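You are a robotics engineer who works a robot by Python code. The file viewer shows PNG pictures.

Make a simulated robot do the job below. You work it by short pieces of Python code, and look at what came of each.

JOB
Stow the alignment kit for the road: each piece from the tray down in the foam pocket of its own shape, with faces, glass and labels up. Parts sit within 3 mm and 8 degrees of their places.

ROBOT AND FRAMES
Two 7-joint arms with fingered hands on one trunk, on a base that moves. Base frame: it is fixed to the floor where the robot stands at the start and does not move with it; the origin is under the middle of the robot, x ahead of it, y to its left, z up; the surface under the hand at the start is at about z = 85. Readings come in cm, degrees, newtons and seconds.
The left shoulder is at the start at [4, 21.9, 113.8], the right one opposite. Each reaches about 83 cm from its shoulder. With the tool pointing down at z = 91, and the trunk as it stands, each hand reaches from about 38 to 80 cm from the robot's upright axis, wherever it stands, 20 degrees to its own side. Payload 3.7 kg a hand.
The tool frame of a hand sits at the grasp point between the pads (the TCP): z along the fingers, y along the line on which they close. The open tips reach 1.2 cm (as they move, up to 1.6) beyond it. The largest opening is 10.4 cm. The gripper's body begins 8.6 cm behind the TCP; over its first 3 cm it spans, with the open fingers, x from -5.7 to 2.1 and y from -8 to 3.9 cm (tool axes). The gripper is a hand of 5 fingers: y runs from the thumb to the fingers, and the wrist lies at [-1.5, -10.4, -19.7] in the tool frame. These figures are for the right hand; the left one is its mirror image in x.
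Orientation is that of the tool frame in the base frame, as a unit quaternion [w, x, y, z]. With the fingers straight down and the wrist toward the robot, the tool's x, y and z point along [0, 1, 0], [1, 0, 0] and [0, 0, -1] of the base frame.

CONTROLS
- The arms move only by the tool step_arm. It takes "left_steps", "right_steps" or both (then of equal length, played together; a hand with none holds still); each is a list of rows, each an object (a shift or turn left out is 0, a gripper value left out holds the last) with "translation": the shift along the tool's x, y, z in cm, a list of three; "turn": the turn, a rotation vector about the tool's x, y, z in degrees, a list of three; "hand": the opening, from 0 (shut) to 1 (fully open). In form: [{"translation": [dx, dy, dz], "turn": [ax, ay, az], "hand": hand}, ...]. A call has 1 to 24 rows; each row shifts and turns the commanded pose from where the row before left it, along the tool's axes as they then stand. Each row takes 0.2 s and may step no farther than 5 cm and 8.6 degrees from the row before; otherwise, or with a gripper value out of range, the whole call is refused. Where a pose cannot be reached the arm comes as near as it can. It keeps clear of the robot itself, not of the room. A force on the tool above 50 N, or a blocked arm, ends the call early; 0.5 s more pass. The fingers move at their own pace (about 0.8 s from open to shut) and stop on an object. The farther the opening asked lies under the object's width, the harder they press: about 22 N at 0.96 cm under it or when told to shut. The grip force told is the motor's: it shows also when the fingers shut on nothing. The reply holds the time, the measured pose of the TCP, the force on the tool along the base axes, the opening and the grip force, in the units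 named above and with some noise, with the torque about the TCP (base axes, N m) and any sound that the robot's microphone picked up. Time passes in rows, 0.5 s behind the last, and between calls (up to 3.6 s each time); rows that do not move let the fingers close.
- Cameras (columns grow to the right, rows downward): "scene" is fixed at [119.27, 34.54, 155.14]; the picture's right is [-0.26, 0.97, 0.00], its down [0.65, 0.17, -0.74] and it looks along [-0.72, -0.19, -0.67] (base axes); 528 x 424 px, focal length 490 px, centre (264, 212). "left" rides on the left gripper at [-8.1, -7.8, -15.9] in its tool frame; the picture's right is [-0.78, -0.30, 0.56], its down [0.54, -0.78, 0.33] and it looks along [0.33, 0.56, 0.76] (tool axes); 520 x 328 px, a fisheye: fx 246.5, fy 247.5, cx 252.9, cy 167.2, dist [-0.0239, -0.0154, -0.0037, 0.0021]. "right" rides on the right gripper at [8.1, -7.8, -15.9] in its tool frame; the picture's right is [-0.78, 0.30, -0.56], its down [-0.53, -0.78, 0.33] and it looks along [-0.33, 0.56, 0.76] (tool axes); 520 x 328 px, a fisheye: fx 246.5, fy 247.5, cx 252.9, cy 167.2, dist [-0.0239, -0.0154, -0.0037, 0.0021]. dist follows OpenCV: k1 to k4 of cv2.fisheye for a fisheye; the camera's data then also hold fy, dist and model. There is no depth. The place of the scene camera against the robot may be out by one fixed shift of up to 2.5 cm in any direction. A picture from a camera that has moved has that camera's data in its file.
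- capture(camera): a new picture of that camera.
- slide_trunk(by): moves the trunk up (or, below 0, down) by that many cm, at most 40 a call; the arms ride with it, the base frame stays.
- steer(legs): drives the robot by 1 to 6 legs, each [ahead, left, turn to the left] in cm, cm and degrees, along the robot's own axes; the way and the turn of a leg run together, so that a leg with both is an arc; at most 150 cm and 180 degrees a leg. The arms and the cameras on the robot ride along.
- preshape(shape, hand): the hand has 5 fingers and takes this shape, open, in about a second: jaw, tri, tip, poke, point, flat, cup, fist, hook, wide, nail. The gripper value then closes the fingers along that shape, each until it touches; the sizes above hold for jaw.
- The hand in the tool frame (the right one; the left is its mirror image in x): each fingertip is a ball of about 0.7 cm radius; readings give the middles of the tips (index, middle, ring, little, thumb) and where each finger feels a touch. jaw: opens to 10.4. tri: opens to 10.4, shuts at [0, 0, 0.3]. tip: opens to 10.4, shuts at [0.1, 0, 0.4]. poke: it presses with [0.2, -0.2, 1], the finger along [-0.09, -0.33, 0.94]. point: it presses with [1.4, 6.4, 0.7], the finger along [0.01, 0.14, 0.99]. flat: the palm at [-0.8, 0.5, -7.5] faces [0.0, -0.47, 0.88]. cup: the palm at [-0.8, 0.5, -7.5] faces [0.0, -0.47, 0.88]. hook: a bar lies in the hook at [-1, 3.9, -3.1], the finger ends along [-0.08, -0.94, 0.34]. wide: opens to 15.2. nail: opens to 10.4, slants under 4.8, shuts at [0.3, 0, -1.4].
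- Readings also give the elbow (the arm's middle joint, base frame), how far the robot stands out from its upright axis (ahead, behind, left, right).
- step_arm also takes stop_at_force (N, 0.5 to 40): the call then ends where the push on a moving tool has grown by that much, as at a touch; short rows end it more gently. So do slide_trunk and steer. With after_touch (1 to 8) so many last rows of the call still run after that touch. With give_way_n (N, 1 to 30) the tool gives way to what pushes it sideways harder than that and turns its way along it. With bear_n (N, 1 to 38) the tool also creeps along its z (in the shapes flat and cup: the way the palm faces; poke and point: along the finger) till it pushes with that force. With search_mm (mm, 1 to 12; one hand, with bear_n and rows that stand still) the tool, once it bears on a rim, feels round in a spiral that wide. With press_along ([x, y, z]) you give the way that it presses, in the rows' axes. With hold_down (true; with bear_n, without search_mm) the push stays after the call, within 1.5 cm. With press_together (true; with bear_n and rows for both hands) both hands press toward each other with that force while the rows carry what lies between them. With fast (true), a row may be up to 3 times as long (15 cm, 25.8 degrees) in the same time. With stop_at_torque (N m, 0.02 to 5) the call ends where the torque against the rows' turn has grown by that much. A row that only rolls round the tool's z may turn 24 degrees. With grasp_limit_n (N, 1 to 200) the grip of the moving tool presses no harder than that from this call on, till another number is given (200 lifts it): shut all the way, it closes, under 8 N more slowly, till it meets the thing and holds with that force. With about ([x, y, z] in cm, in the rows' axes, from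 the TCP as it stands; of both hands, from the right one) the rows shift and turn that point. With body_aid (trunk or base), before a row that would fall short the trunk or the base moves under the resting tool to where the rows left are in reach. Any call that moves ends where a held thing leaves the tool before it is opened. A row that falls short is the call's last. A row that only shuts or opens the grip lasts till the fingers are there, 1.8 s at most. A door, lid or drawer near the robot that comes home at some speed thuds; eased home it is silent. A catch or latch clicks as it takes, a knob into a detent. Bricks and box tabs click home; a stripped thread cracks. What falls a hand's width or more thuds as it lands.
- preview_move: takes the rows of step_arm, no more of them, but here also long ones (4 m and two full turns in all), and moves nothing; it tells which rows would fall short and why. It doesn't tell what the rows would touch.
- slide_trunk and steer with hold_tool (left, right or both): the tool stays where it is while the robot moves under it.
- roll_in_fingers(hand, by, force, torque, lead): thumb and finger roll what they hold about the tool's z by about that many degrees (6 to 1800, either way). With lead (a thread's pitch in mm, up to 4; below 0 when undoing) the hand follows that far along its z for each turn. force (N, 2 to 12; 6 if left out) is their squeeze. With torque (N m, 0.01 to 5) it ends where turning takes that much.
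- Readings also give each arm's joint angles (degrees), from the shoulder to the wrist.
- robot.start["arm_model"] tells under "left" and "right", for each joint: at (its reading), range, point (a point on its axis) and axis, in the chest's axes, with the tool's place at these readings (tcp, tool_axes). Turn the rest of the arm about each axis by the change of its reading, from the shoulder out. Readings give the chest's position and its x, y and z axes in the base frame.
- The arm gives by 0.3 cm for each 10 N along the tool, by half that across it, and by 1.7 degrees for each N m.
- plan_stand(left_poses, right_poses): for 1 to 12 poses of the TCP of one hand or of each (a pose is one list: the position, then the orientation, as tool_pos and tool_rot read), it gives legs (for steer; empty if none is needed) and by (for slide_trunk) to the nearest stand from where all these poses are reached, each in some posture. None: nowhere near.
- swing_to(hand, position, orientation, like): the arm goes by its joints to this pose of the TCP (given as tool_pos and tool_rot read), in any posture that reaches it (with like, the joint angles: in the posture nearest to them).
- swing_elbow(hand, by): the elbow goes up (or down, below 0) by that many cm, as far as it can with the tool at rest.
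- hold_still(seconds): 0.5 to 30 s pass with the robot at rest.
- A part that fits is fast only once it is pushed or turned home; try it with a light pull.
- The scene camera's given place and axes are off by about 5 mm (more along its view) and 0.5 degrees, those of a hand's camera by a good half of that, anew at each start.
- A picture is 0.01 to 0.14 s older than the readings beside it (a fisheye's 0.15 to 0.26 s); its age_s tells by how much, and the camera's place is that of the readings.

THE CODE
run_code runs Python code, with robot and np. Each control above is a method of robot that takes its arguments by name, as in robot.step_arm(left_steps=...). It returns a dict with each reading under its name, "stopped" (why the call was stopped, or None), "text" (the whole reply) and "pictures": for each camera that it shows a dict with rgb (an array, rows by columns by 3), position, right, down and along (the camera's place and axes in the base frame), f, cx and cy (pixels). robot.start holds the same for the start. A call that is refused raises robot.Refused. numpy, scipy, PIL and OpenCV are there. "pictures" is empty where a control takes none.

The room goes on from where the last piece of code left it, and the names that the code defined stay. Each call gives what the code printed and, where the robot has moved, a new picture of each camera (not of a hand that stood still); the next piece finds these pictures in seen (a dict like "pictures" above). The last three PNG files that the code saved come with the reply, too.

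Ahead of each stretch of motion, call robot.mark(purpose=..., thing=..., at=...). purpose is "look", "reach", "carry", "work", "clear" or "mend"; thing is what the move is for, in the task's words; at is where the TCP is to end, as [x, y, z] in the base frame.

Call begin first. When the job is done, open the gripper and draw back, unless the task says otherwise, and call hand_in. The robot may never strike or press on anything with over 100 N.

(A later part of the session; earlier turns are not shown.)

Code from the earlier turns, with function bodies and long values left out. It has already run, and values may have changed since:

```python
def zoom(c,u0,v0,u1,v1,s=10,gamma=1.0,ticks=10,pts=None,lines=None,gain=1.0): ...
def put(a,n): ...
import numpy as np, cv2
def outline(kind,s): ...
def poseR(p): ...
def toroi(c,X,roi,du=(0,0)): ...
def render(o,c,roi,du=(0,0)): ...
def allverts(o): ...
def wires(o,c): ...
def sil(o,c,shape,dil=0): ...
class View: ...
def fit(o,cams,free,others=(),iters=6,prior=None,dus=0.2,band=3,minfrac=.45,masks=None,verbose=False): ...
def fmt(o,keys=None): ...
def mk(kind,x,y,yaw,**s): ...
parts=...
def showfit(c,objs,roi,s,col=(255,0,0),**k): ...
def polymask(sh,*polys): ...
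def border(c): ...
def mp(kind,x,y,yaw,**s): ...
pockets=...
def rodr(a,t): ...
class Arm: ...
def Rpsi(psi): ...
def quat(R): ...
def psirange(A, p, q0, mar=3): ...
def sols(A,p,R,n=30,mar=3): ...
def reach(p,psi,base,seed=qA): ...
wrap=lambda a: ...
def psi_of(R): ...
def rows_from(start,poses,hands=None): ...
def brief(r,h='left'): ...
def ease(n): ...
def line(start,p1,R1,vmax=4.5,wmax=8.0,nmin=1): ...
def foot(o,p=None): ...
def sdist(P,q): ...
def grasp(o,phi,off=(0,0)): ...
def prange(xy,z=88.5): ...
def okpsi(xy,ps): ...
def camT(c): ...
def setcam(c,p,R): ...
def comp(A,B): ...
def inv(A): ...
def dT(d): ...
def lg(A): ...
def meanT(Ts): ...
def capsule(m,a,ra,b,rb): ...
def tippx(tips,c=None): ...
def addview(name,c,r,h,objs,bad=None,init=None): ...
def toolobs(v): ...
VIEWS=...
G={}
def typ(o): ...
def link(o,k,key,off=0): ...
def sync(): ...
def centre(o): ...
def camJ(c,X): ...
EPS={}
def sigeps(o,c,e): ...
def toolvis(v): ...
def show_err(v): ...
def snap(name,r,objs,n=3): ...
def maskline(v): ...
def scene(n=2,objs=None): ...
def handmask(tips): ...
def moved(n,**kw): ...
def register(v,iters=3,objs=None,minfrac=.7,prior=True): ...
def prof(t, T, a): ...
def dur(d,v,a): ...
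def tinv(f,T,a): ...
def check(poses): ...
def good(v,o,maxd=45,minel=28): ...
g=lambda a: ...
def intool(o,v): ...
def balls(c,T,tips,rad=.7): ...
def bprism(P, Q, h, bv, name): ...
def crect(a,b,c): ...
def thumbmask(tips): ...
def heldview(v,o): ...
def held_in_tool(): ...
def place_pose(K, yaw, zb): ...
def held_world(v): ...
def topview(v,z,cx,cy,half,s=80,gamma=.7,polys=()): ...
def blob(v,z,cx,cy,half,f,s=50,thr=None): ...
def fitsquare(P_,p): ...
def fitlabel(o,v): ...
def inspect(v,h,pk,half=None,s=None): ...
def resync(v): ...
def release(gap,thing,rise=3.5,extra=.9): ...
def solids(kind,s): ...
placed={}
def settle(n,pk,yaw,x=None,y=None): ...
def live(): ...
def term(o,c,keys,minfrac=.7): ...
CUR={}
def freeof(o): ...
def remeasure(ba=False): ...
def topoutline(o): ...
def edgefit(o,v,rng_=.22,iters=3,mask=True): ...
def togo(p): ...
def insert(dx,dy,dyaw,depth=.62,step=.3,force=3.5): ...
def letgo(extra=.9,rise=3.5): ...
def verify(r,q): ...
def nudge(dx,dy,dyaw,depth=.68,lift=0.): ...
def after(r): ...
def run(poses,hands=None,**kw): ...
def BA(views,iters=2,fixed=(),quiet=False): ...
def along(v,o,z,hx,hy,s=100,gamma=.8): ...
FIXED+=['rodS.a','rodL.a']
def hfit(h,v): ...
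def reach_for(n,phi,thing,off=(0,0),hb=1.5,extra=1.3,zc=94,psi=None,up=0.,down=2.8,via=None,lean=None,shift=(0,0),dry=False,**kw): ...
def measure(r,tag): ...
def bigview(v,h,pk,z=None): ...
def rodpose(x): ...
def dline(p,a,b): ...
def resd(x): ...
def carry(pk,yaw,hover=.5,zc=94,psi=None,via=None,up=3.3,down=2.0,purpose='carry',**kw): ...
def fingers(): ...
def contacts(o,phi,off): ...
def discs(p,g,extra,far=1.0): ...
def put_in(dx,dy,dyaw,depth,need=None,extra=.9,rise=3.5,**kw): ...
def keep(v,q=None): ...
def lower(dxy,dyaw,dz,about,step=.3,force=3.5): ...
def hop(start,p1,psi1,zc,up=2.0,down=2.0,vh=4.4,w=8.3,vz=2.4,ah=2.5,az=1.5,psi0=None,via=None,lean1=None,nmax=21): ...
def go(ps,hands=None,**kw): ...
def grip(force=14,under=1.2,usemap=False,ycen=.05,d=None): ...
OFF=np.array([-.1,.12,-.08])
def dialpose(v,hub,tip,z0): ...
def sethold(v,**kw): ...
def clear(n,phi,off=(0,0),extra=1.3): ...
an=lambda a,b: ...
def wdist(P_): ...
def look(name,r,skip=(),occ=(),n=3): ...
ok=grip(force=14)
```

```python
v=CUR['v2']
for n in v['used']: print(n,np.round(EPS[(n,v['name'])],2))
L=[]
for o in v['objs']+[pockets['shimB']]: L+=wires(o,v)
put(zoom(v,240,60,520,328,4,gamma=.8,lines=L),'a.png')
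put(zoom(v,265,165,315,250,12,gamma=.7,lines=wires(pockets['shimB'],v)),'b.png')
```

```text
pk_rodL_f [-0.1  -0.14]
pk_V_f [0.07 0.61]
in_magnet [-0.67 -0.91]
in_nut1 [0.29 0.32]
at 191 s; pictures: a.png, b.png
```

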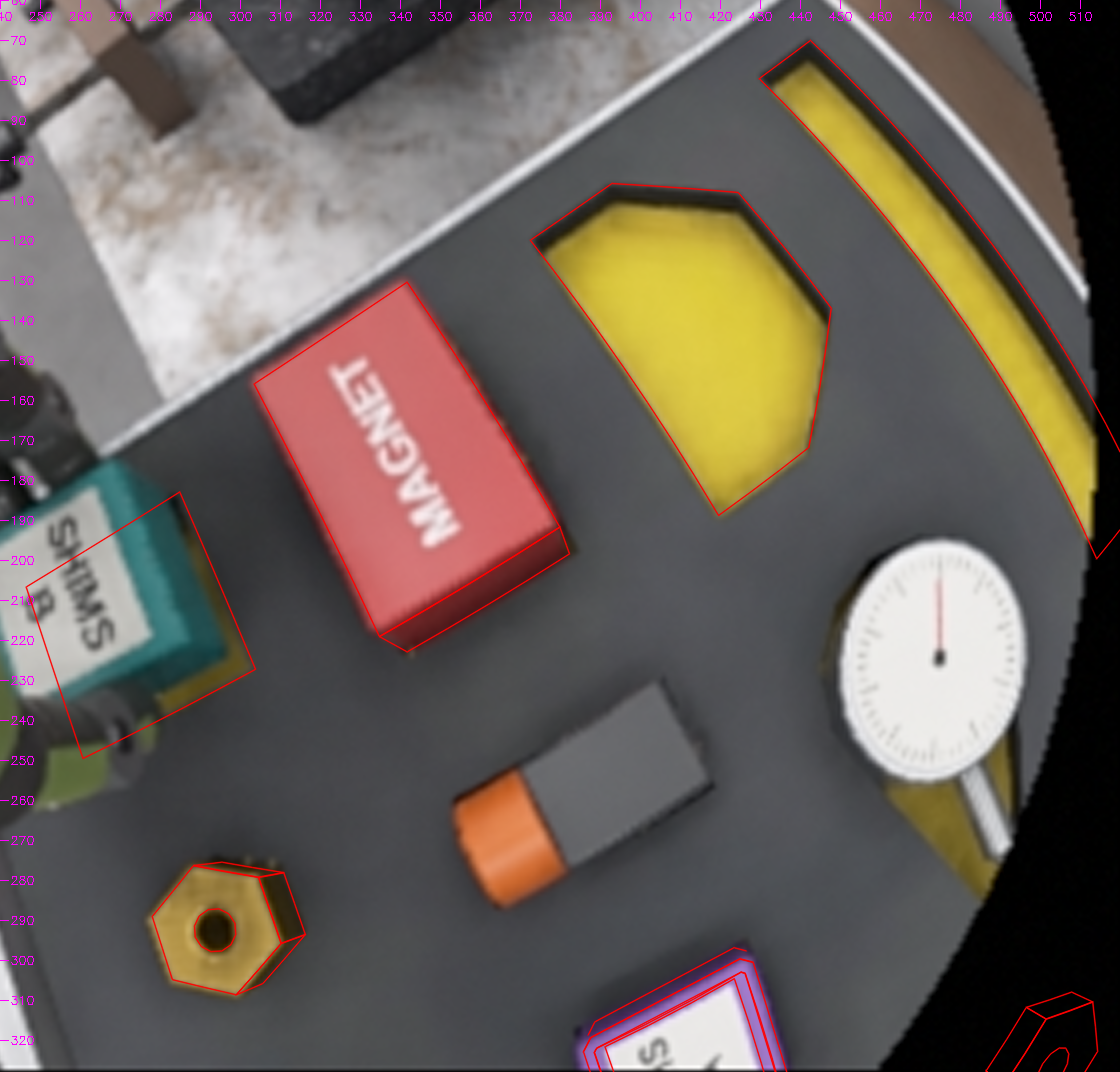

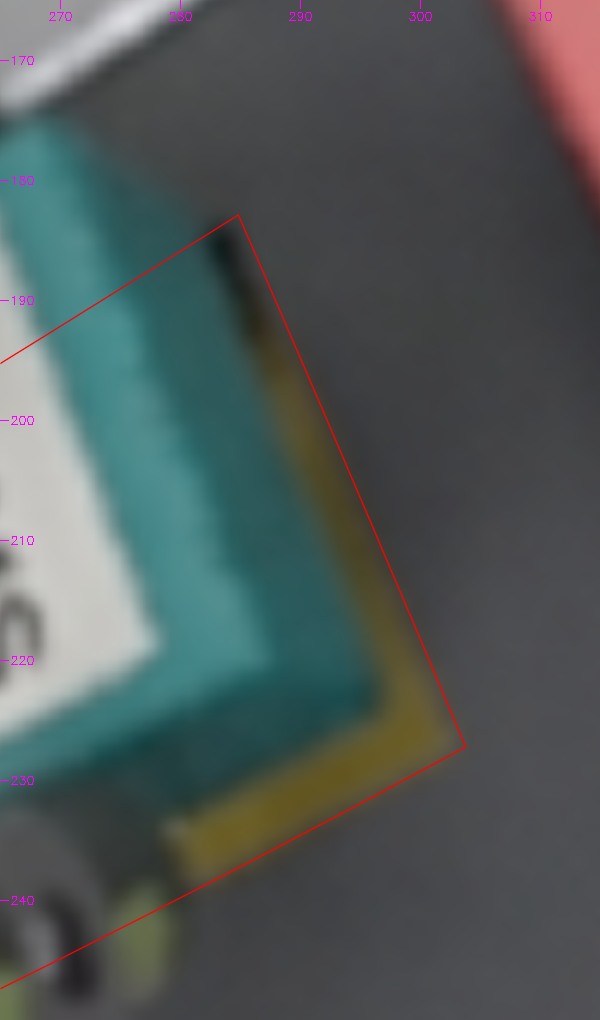

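```python
r=put_in(-.02,-.13,.3,.58,extra=.8)
```

```text
t=192.3 STOP stopped in row 4 (left hand): the force on the tool changed by as much pos [57.18 62.95 89.78] psi 91.3 err [-0.12 -0.07  0.62] F [0.2, 1.0, -2.0] M [0.01, -0.02, -0.03] gap 3.82 grip 14.5 q [101, 86, -110, 95, 54, -90, 104]
    tips [[-0.83, 2.65, 0.43], [0.89, 2.72, 0.48], [-0.04, -2.63, 0.3]] touch [[-0.81, 2.1, 0.4], [0.82, 2.19, 0.4], None, None, [-0.01, -2.11, 0.23]]
reg shimB3 4 eps rms 0.44 last 0.02 pres [-0.7 -0.2 -0.6  0.1 -0.2  1.5]
vis-cmd [ 0.03 -0.1   0.7 ] [-0.11  0.05 -0.15]  read-vis [-0.05  0.01 -0.05] [0.01 0.01 0.17]
depth in pocket -0.03 | edges: dx -0.01 dy 0.08 dyaw 0.0 n 118 med 0.007 grow -0.03
NOT RELEASED
at 192 s; pictures: scene, left, c.png
```

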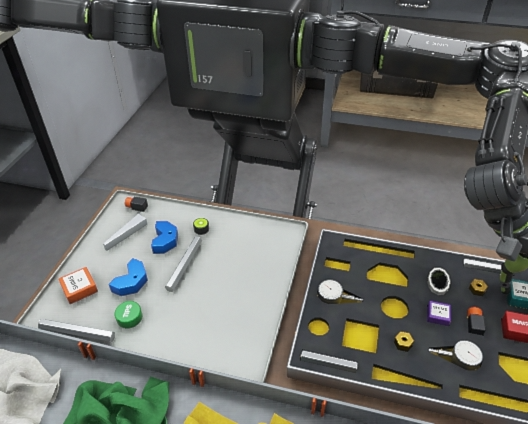

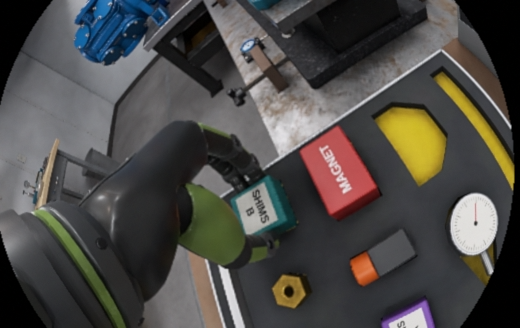

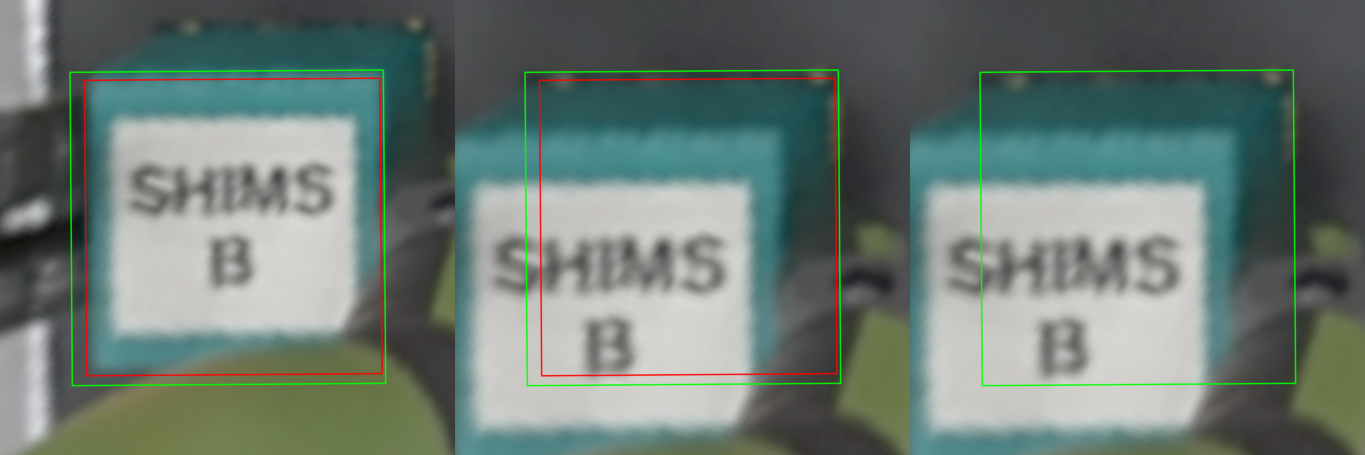

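```python
r=nudge(-.04,.08,0,depth=.58,lift=.05)
pe=CUR['pe']; K=pockets['shimB']['p']
if CUR['dep']>.4: r=letgo(.8)
```

```text
t=193.6  pos [57.08 62.9  89.17] psi 91.4 err [-0.18 -0.2  -0.05] F [0.0, 0.7, -2.1] M [0.0, 0.0, -0.01] gap 3.82 grip 13.7 q [100, 86, -110, 95, 54, -89, 105]
    tips [[-0.83, 2.65, 0.43], [0.89, 2.72, 0.48], [-0.04, -2.63, 0.3]] touch [[-0.77, 2.14, 0.38], [0.96, 2.27, 0.4], None, None, [-0.02, -2.06, 0.32]]
reg shimB3 4 eps rms 0.48 last 0.011 pres [-0.8  0.7 -2.   0.2 -0.5  1.4]
vis-cmd [-0.06 -0.17  0.14] [-0.15  0.07 -0.07]  read-vis [-0.07 -0.07 -0.16] [0.02 0.04 0.15]
depth in pocket 0.47 | edges: dx 0.11 dy 0.07 dyaw -0.0 n 118 med 0.007 grow -0.03
t=195.7  pos [57.14 63.03 92.6 ] psi 91.4 err [-0.12 -0.07 -0.12] F [-0.2, -0.1, -0.3] M [-0.01, 0.05, 0.0] gap 5.0 grip 0.0 q [103, 86, -106, 96, 54, -94, 101]
reg in_shimB4 5 eps rms 0.41 last 0.024 pres [ 0.4  0.1 -0.4 -0.2  0.   0.3]
after release: dx 0.04 dy 0.05 dyaw 0.0 n 111 med 0.010 grow -0.01
at 196 s; pictures: scene, left, c.png, b.png
```

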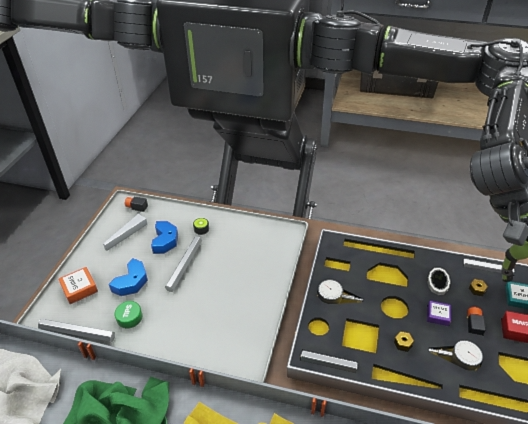

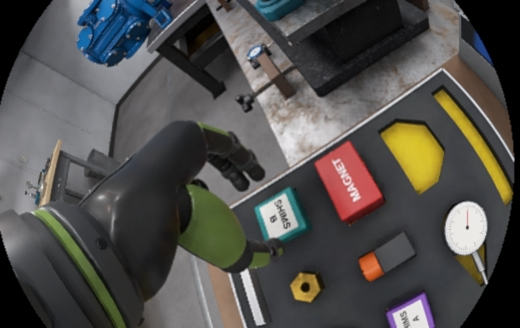

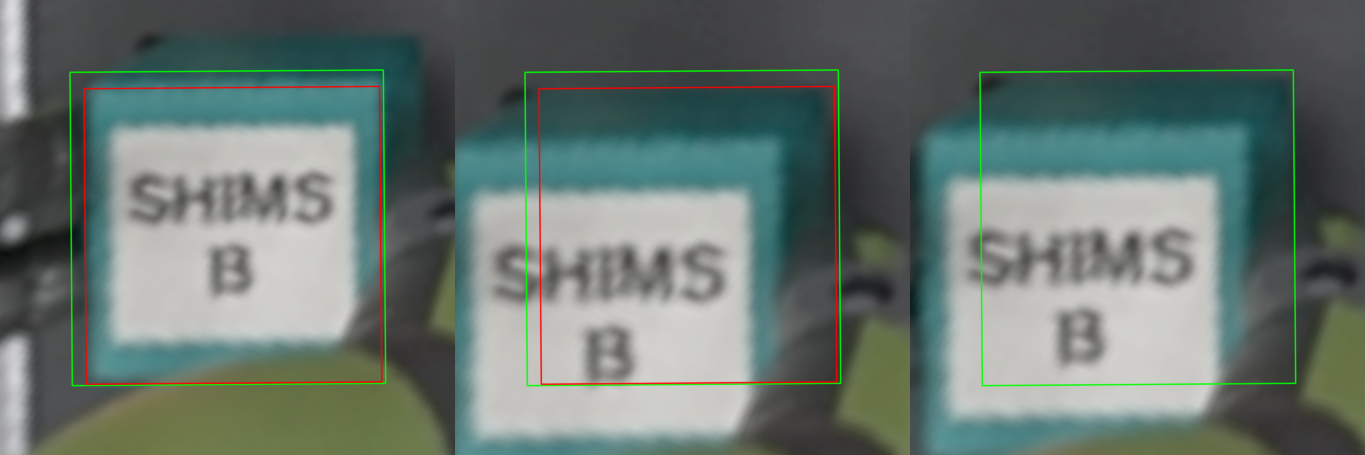

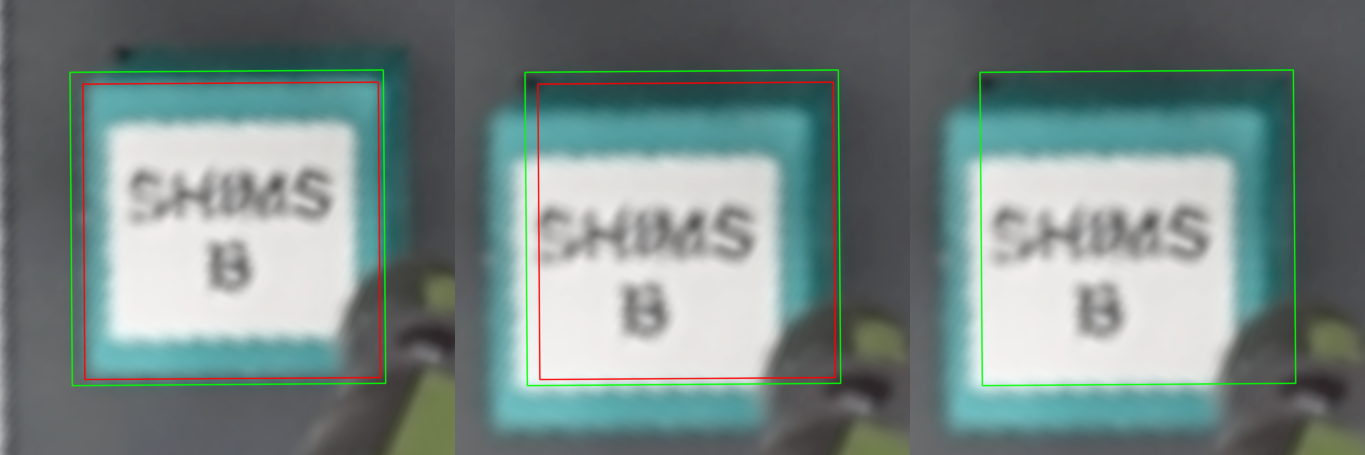

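```python
NOLM=('rod','dial','mirror','clamp','box')
v=CUR['v4']; m=placed['magnet']
v['objs']=[o for o in v['objs'] if o is not m]; v['occ'].append(m); register(v,4)
pe,info=edgefit(m,v); print('magnet now',{k:round(pe[k],2) for k in('x','y','yaw')},fmt(m,('x','y','yaw')),info)
keep(v,placed['shimB'])
import time; t0=time.time(); BA(VIEWS,1,FIXED,quiet=True); print(time.time()-t0)
for n in('V_f','rodL_f','tips','level','shimC','V_n','wedge','clamp_n','rodL_n'): print(n,fmt(pockets[n],('x','y')),end=' | ')
print()
for n in('tips','level','V1','V2','shimC'): print(n,fmt(parts[n],('x','y','yaw')),end=' | ')
print()
for ps in(60,70,80,90): print(ps,clear('tips',ps)); 
reach_for('tips',75,'TIPS tin',hb=1.5,dry=True)
reach_for('tips',85,'TIPS tin',hb=1.5,dry=True)
```

```text
reg in_shimB4 4 eps rms 0.18 last 0.003 pres [ 0.3  0.3 -0.9 -0.2  0.7  0.7]
magnet now {'x': np.float64(64.22), 'y': np.float64(62.73), 'yaw': np.float64(90.53)} x=64.23 y=62.60 yaw=90.31 n 176 med 0.016 grow 0.01
iter 0 max step in_nut1.yaw 0.795 cam step 0.054 eps rms 0.187
mountL [-0.08  0.21 -0.27 -0.1  -0.05 -0.08] [ -8.02  -8.01 -16.15] sd [0.03 0.03 0.04 0.04 0.04 0.04]
{'ZT': (85.49, 0.04), 'ZF': (87.89, 0.03), 'dep': (0.78, 0.0), 'foamyaw': (0.47, 0.01)}
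17.48058247566223
V_f x=71.27 y=62.29 | rodL_f x=77.19 y=59.38 | tips x=64.49 y=42.67 | level x=71.55 y=31.05 | shimC x=71.48 y=37.90 | V_n x=57.33 y=40.93 | wedge x=77.32 y=45.38 | clamp_n x=57.41 y=31.86 | rodL_n x=51.54 y=38.78 | 
tips x=76.60 y=-0.68 yaw=0.00 | level x=53.08 y=3.61 yaw=0.00 | V1 x=57.85 y=-2.08 yaw=196.80 | V2 x=69.33 y=-3.69 yaw=169.53 | shimC x=73.18 y=-12.35 yaw=48.77 | 
60 [(0.8, 'V2'), (2.4, 'rodL2')]
70 [(1.5, 'V2'), (2.9, 'rodL2')]
80 [(2.2, 'V2'), (3.4, 'rodL2')]
90 [(2.8, 'rodL2'), (2.9, 'V2')]
tips w 4.14 psi 75.0 [76.58 -0.75 87.35] clear [(1.9, 'V2'), (3.2, 'rodL2')] rows 22
tips w 4.14 psi 85.0 [76.59 -0.75 87.35] clear [(2.6, 'V2'), (3.1, 'rodL2')] rows 22
left hand would fall short: row 17, 18 (row 17: joint 2 at its end (1 is at the shoulder); short by 0.8 cm and 0.0 degrees; no clear posture reaches the last pose from here; it does with the base 10.0 cm ahead and 0.0 to the left; it does with the tool turned by [-3.0, -30.0, 0.0] degrees about the base axes; with body_aid the robot looks for a place from which the rows are in reach)
left fingertips at the last pose, as now bent (base frame): [[77.8, 2.4, 87.2], [76.0, 2.5, 87.2], [74.0, -1.2, 93.2], [72.9, -1.2, 93.8], [76.3, -4.0, 87.3]]
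at 196 s; pictures: scene
```

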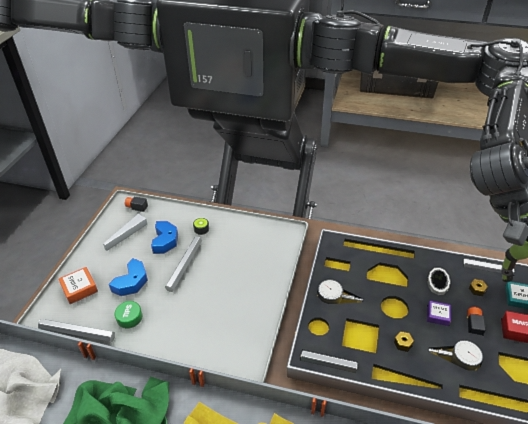

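```python
G['in_magnet.x'],G['in_magnet.y']=64.22,62.73; sync()
for v in VIEWS:
    bad=[o for o in v['objs'] if o is placed['magnet']]
    if bad: v['objs']=[o for o in v['objs'] if o is not bad[0]]; v['occ']=list(v.get('occ',[]))+bad
OFF[:]=(0.12,-.25,0.1)
r=reach_for('tips',68,'TIPS tin',hb=1.48)
```

```text
tips w 4.12 psi 68.0 [76.58 -0.74 87.33] clear [(1.3, 'V2'), (2.8, 'rodL2')] rows 22
t=201.0  pos [76.55 -0.46 87.68] psi 68.2 err [0.09 0.03 0.45] F [-0.16, -0.11, 0.06] M [-0.02, 0.0, -0.03] gap 5.45 grip 0.1 q [86, -16, -99, 38, 63, -102, 122]
reg tips0 2 eps rms 1.53 last 0.05 pres [ 0.9 -0.2  2.7 -0.4 -0.6 -1.6]
vis-cmd [ 0.07 -0.05  0.21] [-0.17 -0.37  0.34]  read-vis [0.04 0.02 0.18] [-0.01  0.06 -0.11]
map x=76.60 y=-0.68 yaw=0.00 | seen x=76.57 y=-0.66 yaw=0.00 (array([-0.07, -0.1 ,  1.95]), array([-0.08, -0.1 , -0.01]), np.float64(-68.3))
at 201 s; pictures: scene, left, a.png
```

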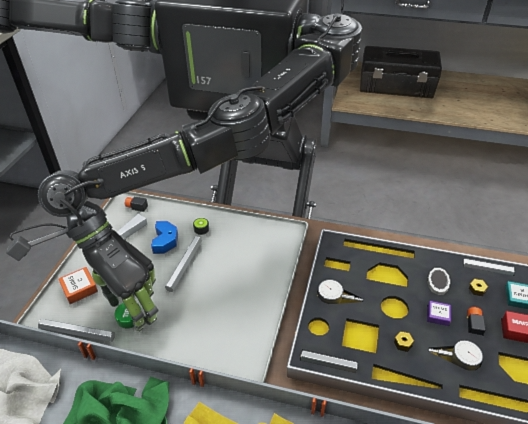

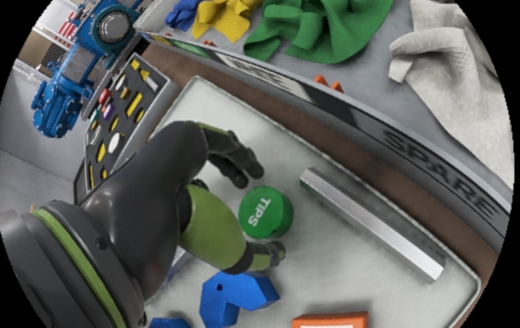

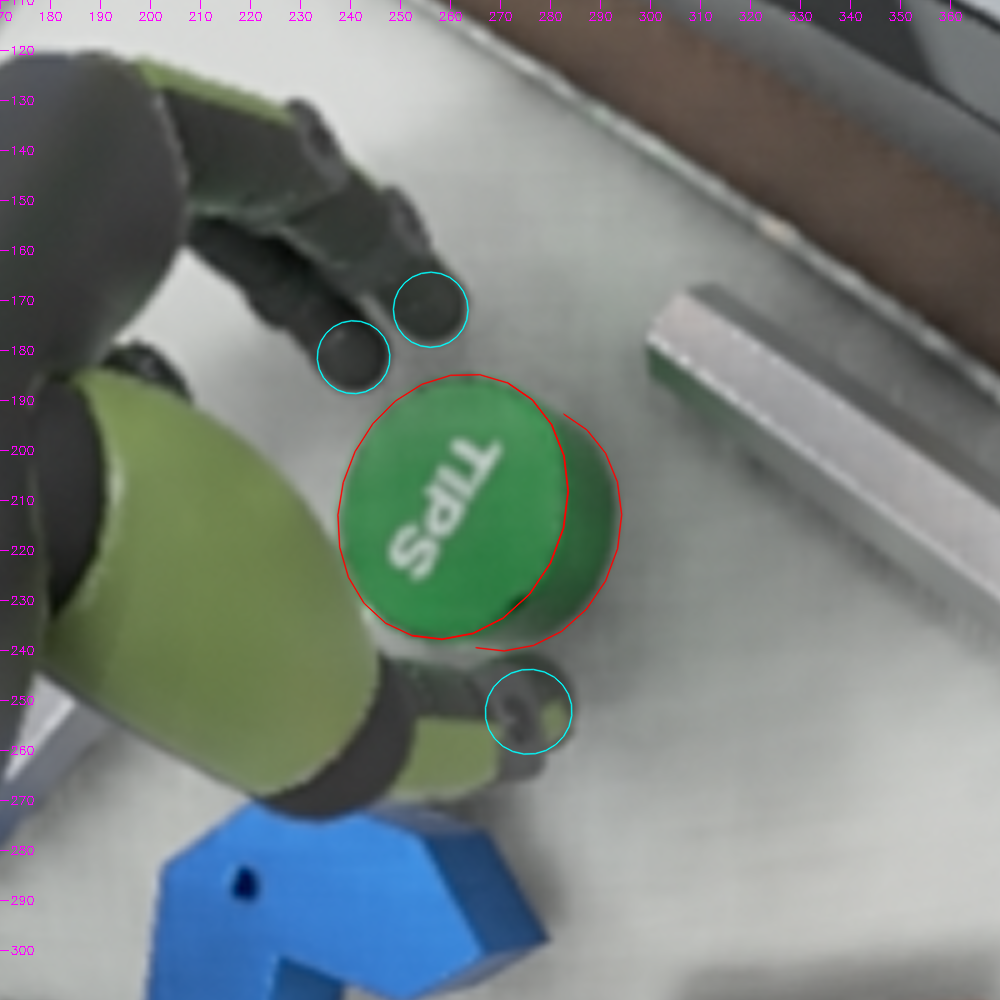

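```python
v=CUR['v0']
for n in v['used']: print(n,np.round(EPS[(n,v['name'])],2))
L=[]
for o in parts.values(): L+=wires(o,v)
put(zoom(v,140,140,480,328,4,gamma=.8,lines=L),'a.png')
s=scene(2); L=[]
for o in parts.values(): L+=wires(o,s)
put(zoom(s,20,180,260,370,5,gamma=.9,lines=L),'b.png')
```

```text
V2 [-0.21 -0.12]
rodL2 [2.9  0.97]
at 201 s; pictures: a.png, b.png
```

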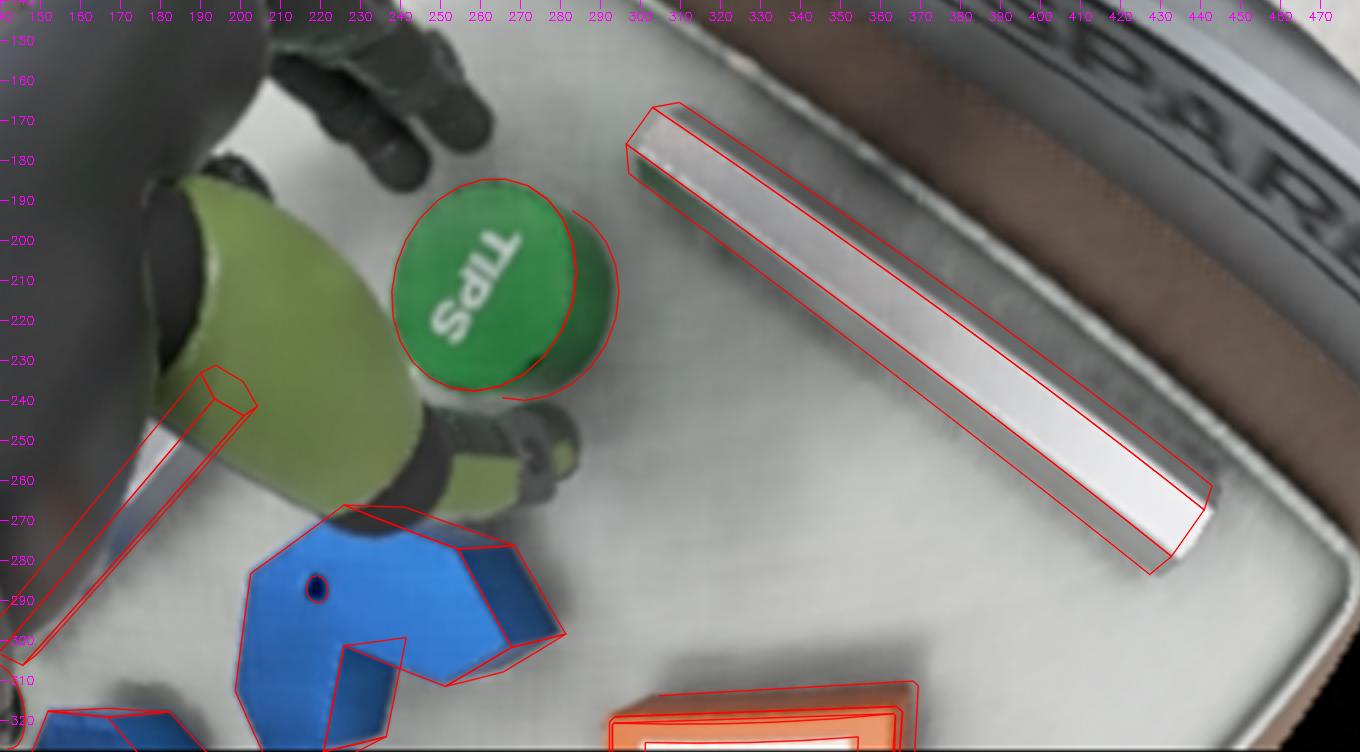

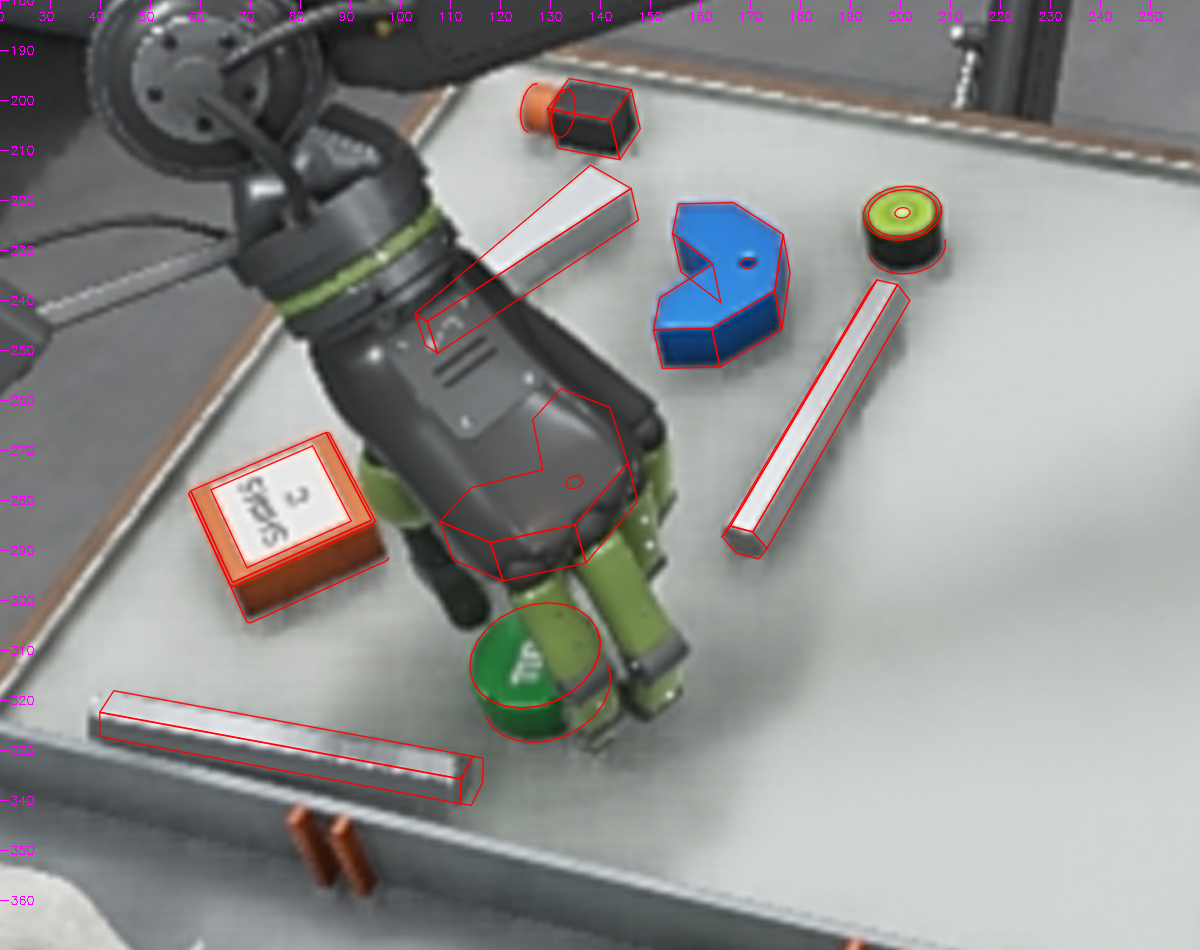

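```python
v=CUR['v0']; o=parts['rodL2']
v['objs']=[q for q in v['objs'] if q is not o]; v['occ'].append(o); register(v,4)
h=dict(kind='rod',p=dict(o['p']),name='x')
for i in range(2):
    pe,info=edgefit(h,v,rng_=.35); h['p'].update(pe)
print(fmt(h,('x','y','yaw')),info)
moved('rodL2',x=pe['x'],y=pe['y'],yaw=pe['yaw']); sync(); RODV=v
ok=grip(force=14,d=(-.03,-.22,-.08),ycen=.25); print(ok)
```

```text
reg tips0 1 eps rms 0.03 last 0.001 pres [-1.1 -1.   1.  -0.1 -0.1 -0.3]
x=81.51 y=-7.73 yaw=-86.48 n 264 med 0.009 grow 0.04
t=202.5  pos [76.48 -0.7  87.5 ] psi 68.2 err [0.05 0.01 0.35] F [-0.05, -0.16, 0.14] M [0.0, 0.0, -0.04] gap 3.84 grip 13.6 q [86, -17, -99, 38, 63, -102, 122]
    tips [[-0.91, 2.61, 0.34], [0.97, 2.54, 0.3], [-0.06, -2.56, 0.22]] touch [[-0.62, 2.22, 0.41], [0.7, 2.21, 0.2], None, None, [-0.11, -1.99, 0.26]]
reg tips1 2 eps rms 0.23 last 0.023 pres [-0.3 -0.5  1.5 -0.2 -0.3 -0.7]
gripped x=76.62 y=-0.60 yaw=0.00 (array([-0.02,  0.26,  1.87]), array([-0.03,  0.26, -0.1 ]), np.float64(-68.3))
   edges say {'x': -0.0, 'y': -0.01, 'yaw': 5.67} n 33 med 0.016 grow 0.01
True
at 202 s; pictures: scene, left, b.png
```

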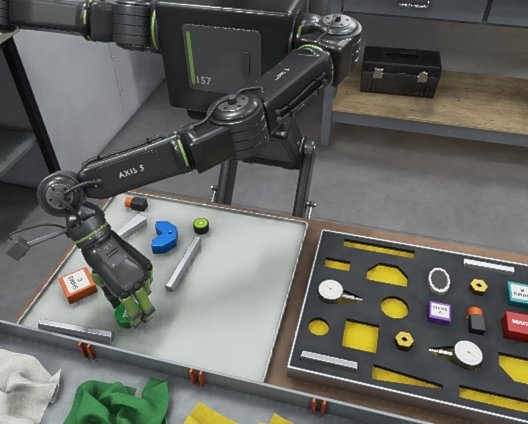

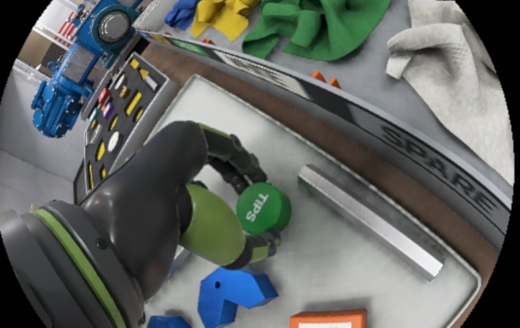

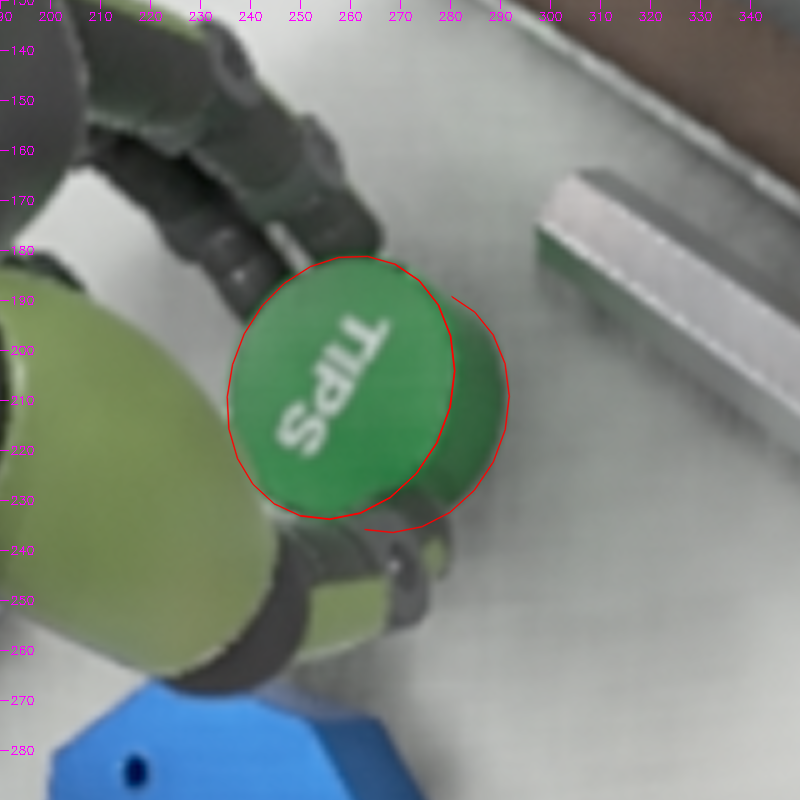

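```python
OFF[:]=(0.03,-.08,0.0)
r=carry('tips',0.,hover=.5,down=2.4)
```

```text
carry to [64.37 42.43 90.25] psi 68.3 rows 20
t=207.3  pos [64.42 42.44 90.36] psi 68.2 err [ 0.08 -0.07  0.11] F [-0.1, -0.12, -0.57] M [0.01, -0.01, -0.01] gap 3.78 grip 14.4 q [108, 65, -119, 112, 59, -91, 117]
    tips [[-0.91, 2.61, 0.34], [0.91, 2.64, 0.34], [-0.06, -2.56, 0.22]] touch [[-0.69, 2.17, 0.44], [0.72, 2.19, 0.39], None, None, [-0.18, -2.02, 0.35]]
reg tips2 7 eps rms 0.08 last 0.001 pres [ 0.8  0.6 -0.9  0.4 -0.5  0.4]
vis-cmd [ 0.04 -0.03  0.21] [-0.23 -0.28 -0.05]  read-vis [ 0.04 -0.06 -0.07] [0.05 0.04 0.04]
to go: as gripped dx -0.02 dy -0.04 dyaw 0.0 | fit dx -0.05 dy 0.01 dyaw 0.0 | edges dx -0.05 dy 0.04 dyaw -0.5 n 34 med 0.026 grow 0.01 | above foam 0.71
at 207 s; pictures: scene, left, c.png, a.png
```

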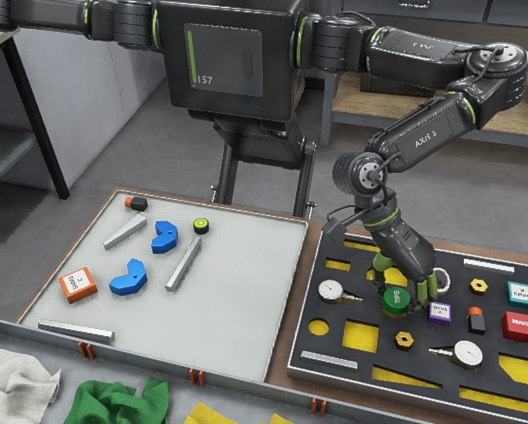

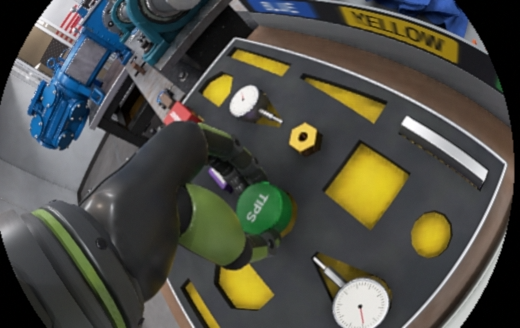

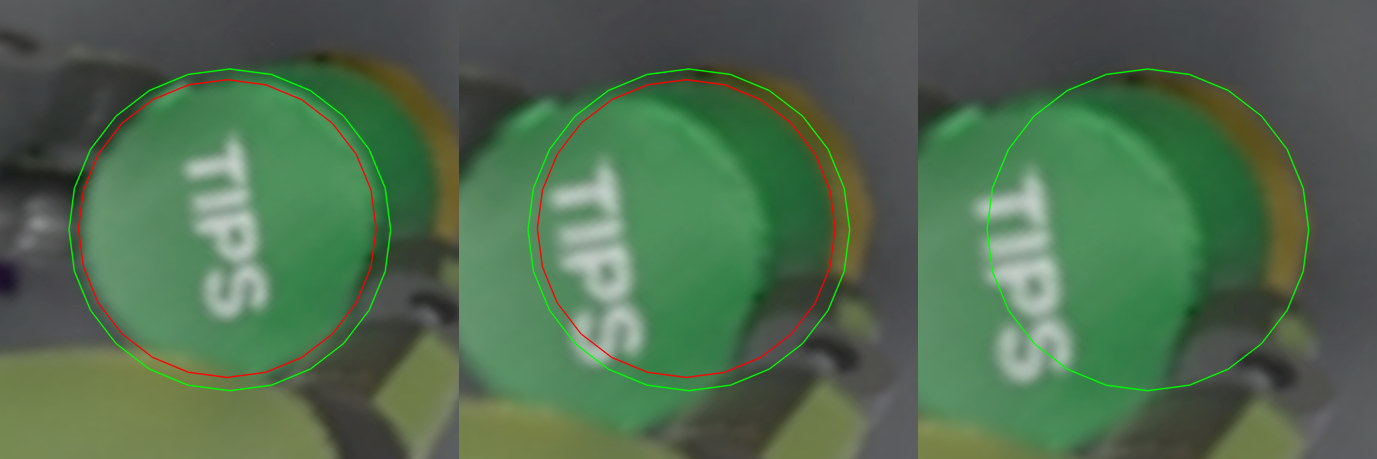

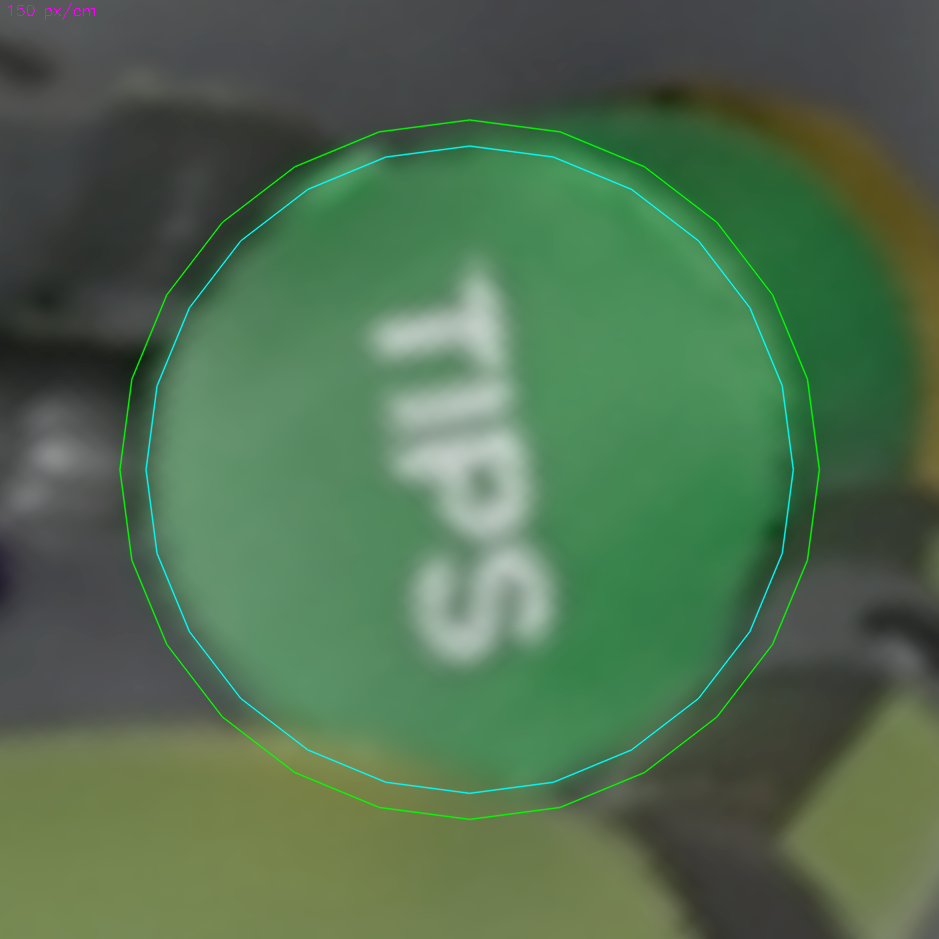

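```python
r=put_in(-.04,.03,0,.55,extra=.8)
```

```text
t=209.1  pos [64.22 42.42 89.11] psi 68.2 err [-0.08 -0.12  0.12] F [0.03, -0.05, -0.11] M [0.01, 0.0, 0.01] gap 3.77 grip 14.4 q [106, 65, -119, 112, 57, -90, 118]
    tips [[-0.91, 2.61, 0.34], [0.91, 2.64, 0.34], [0.16, -2.47, 0.27]] touch [[-0.64, 2.28, 0.42], [0.77, 2.16, 0.42], None, None, [-0.02, -2.09, 0.23]]
reg tips3 7 eps rms 0.10 last 0.008 pres [-0.2  0.7 -0.8  0.2 -0.2  0.2]
vis-cmd [ 0.04 -0.1   0.14] [-0.22 -0.29 -0.08]  read-vis [-0.03 -0.05 -0.07] [0.03 0.02 0.02]
depth in pocket 0.62 | edges: dx 0.03 dy 0.07 dyaw -2.4 n 35 med 0.018 grow 0.02
t=211.2  pos [64.4  42.41 92.78] psi 68.2 err [ 0.1  -0.13  0.29] F [-0.5, 0.1, 0.0] M [0.0, 0.0, 0.03] gap 4.93 grip 0.0 q [110, 66, -117, 112, 60, -93, 115]
reg in_tips4 7 eps rms 0.06 last 0.001 pres [ 0.3 -0.4  0.1  0.3 -0.4  0.3]
after release: dx 0.05 dy 0.13 dyaw 0.2 n 42 med 0.015 grow 0.01
at 211 s; pictures: scene, left, c.png, b.png
```

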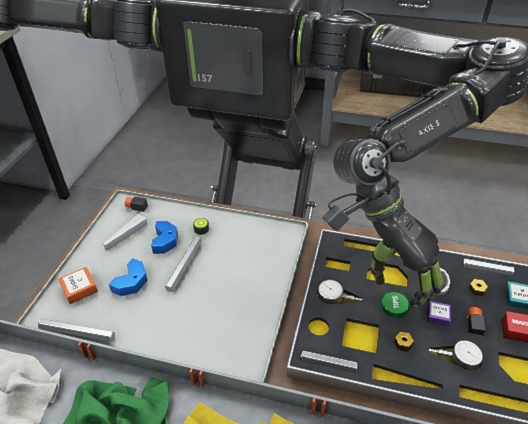

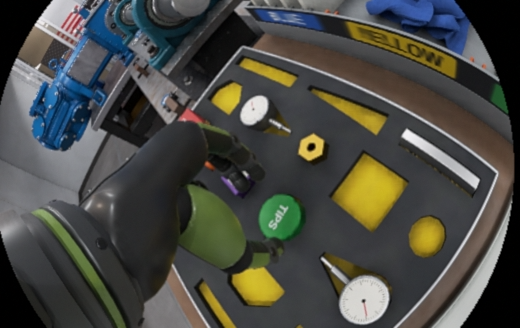

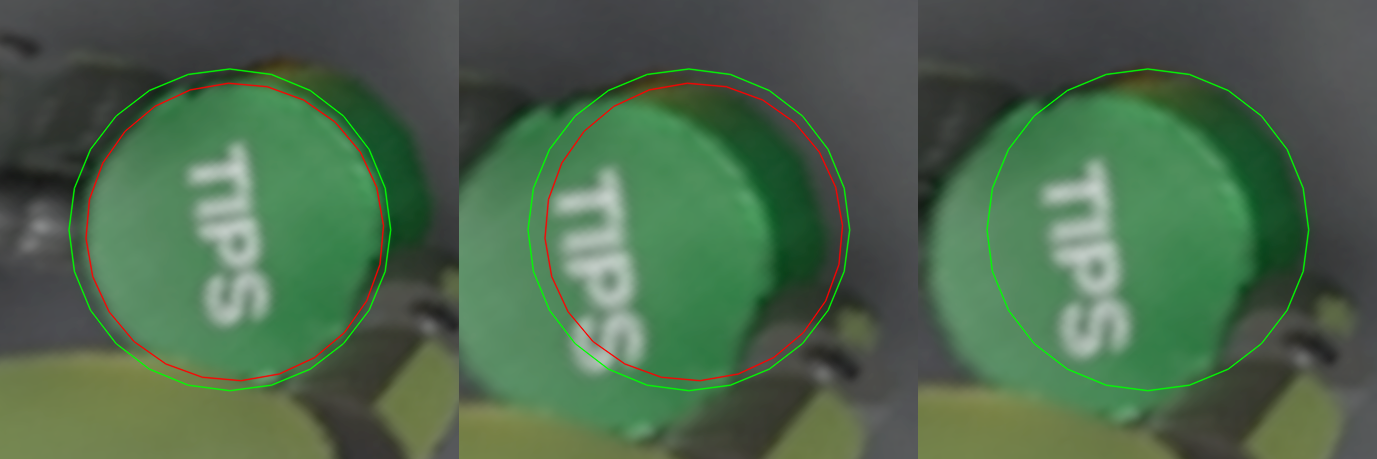

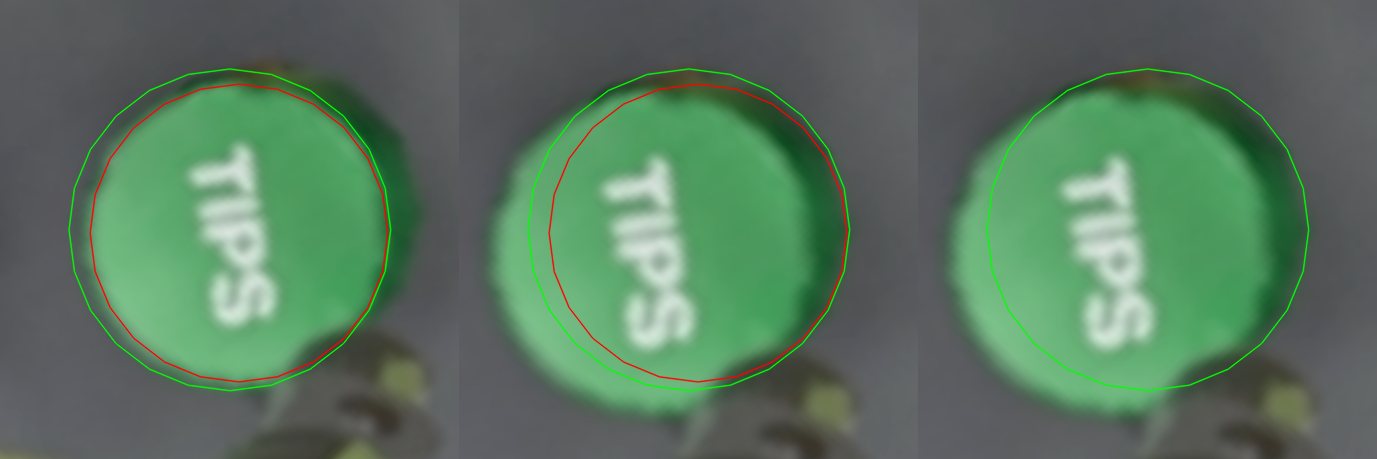

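```python
keep(CUR['v4'],placed['tips'])
OFF[:]=(0.12,-.15,0.05)
for ps in(62,68,75):
    reach_for('level',ps,'level',hb=1.45,dry=True)
print(robot.start['arm_model']['left'] if False else [j['range'] for j in robot.start['arm_model']['left']['joints']] if 'joints' in robot.start['arm_model']['left'] else list(robot.start['arm_model']['left'].keys()))
```

```text
level w 2.94 psi 62.0 [53.04  3.53 87.3 ] clear [(0.9, 'rodL1'), (3.3, 'V1')] rows 16
level w 2.94 psi 68.0 [53.06  3.54 87.3 ] clear [(1.2, 'rodL1'), (3.0, 'V1')] rows 16
level w 2.94 psi 75.0 [53.06  3.52 87.3 ] clear [(1.5, 'rodL1'), (2.5, 'V1')] rows 16
['at', 'range', 'point', 'axis', 'slides', 'tcp', 'tool_axes']
at 211 s; pictures: scene
```

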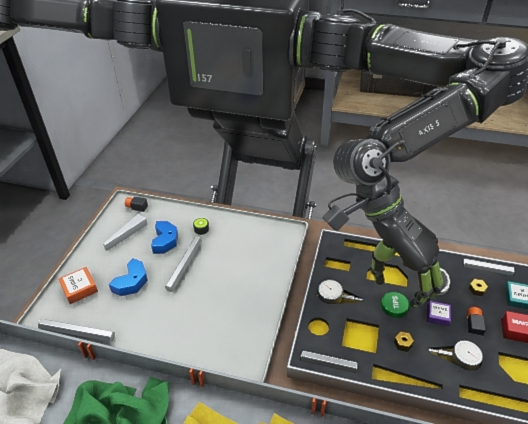

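```python
print(robot.start['arm_model']['left']['range'])
r=reach_for('level',65,'level',hb=1.45)
```

```text
[[-66.0, 170.0], [-23.0, 147.0], [-147.0, 147.0], [2.0, 144.0], [-164.0, 164.0], [-115.0, 115.0], [-172.0, 172.0]]
level w 2.92 psi 65.0 [53.05  3.53 87.3 ] clear [(1.0, 'rodL1'), (3.2, 'V1')] rows 16
t=214.6  pos [53.08  3.31 87.5 ] psi 65.0 err [ 0.15 -0.37  0.25] F [0.17, 0.04, -0.09] M [0.01, -0.01, 0.0] gap 4.17 grip 0.0 q [117, -11, -124, 110, 102, -83, 173]
reg level0 4 eps rms 0.56 last 0.013 pres [ 0.6  0.1  0.7 -0.5 -0.4 -0.5]
vis-cmd [ 0.14 -0.36  0.25] [-0.17 -0.19  0.11]  read-vis [ 0.03 -0.03  0.05] [-0.03  0.04 -0.04]
map x=53.08 y=3.61 yaw=0.00 | seen x=53.16 y=3.68 yaw=0.00 (array([0.08, 0.37, 2.01]), array([0.07, 0.36, 0.1 ]), np.float64(-65.1))
at 215 s; pictures: scene, left, a.png
```

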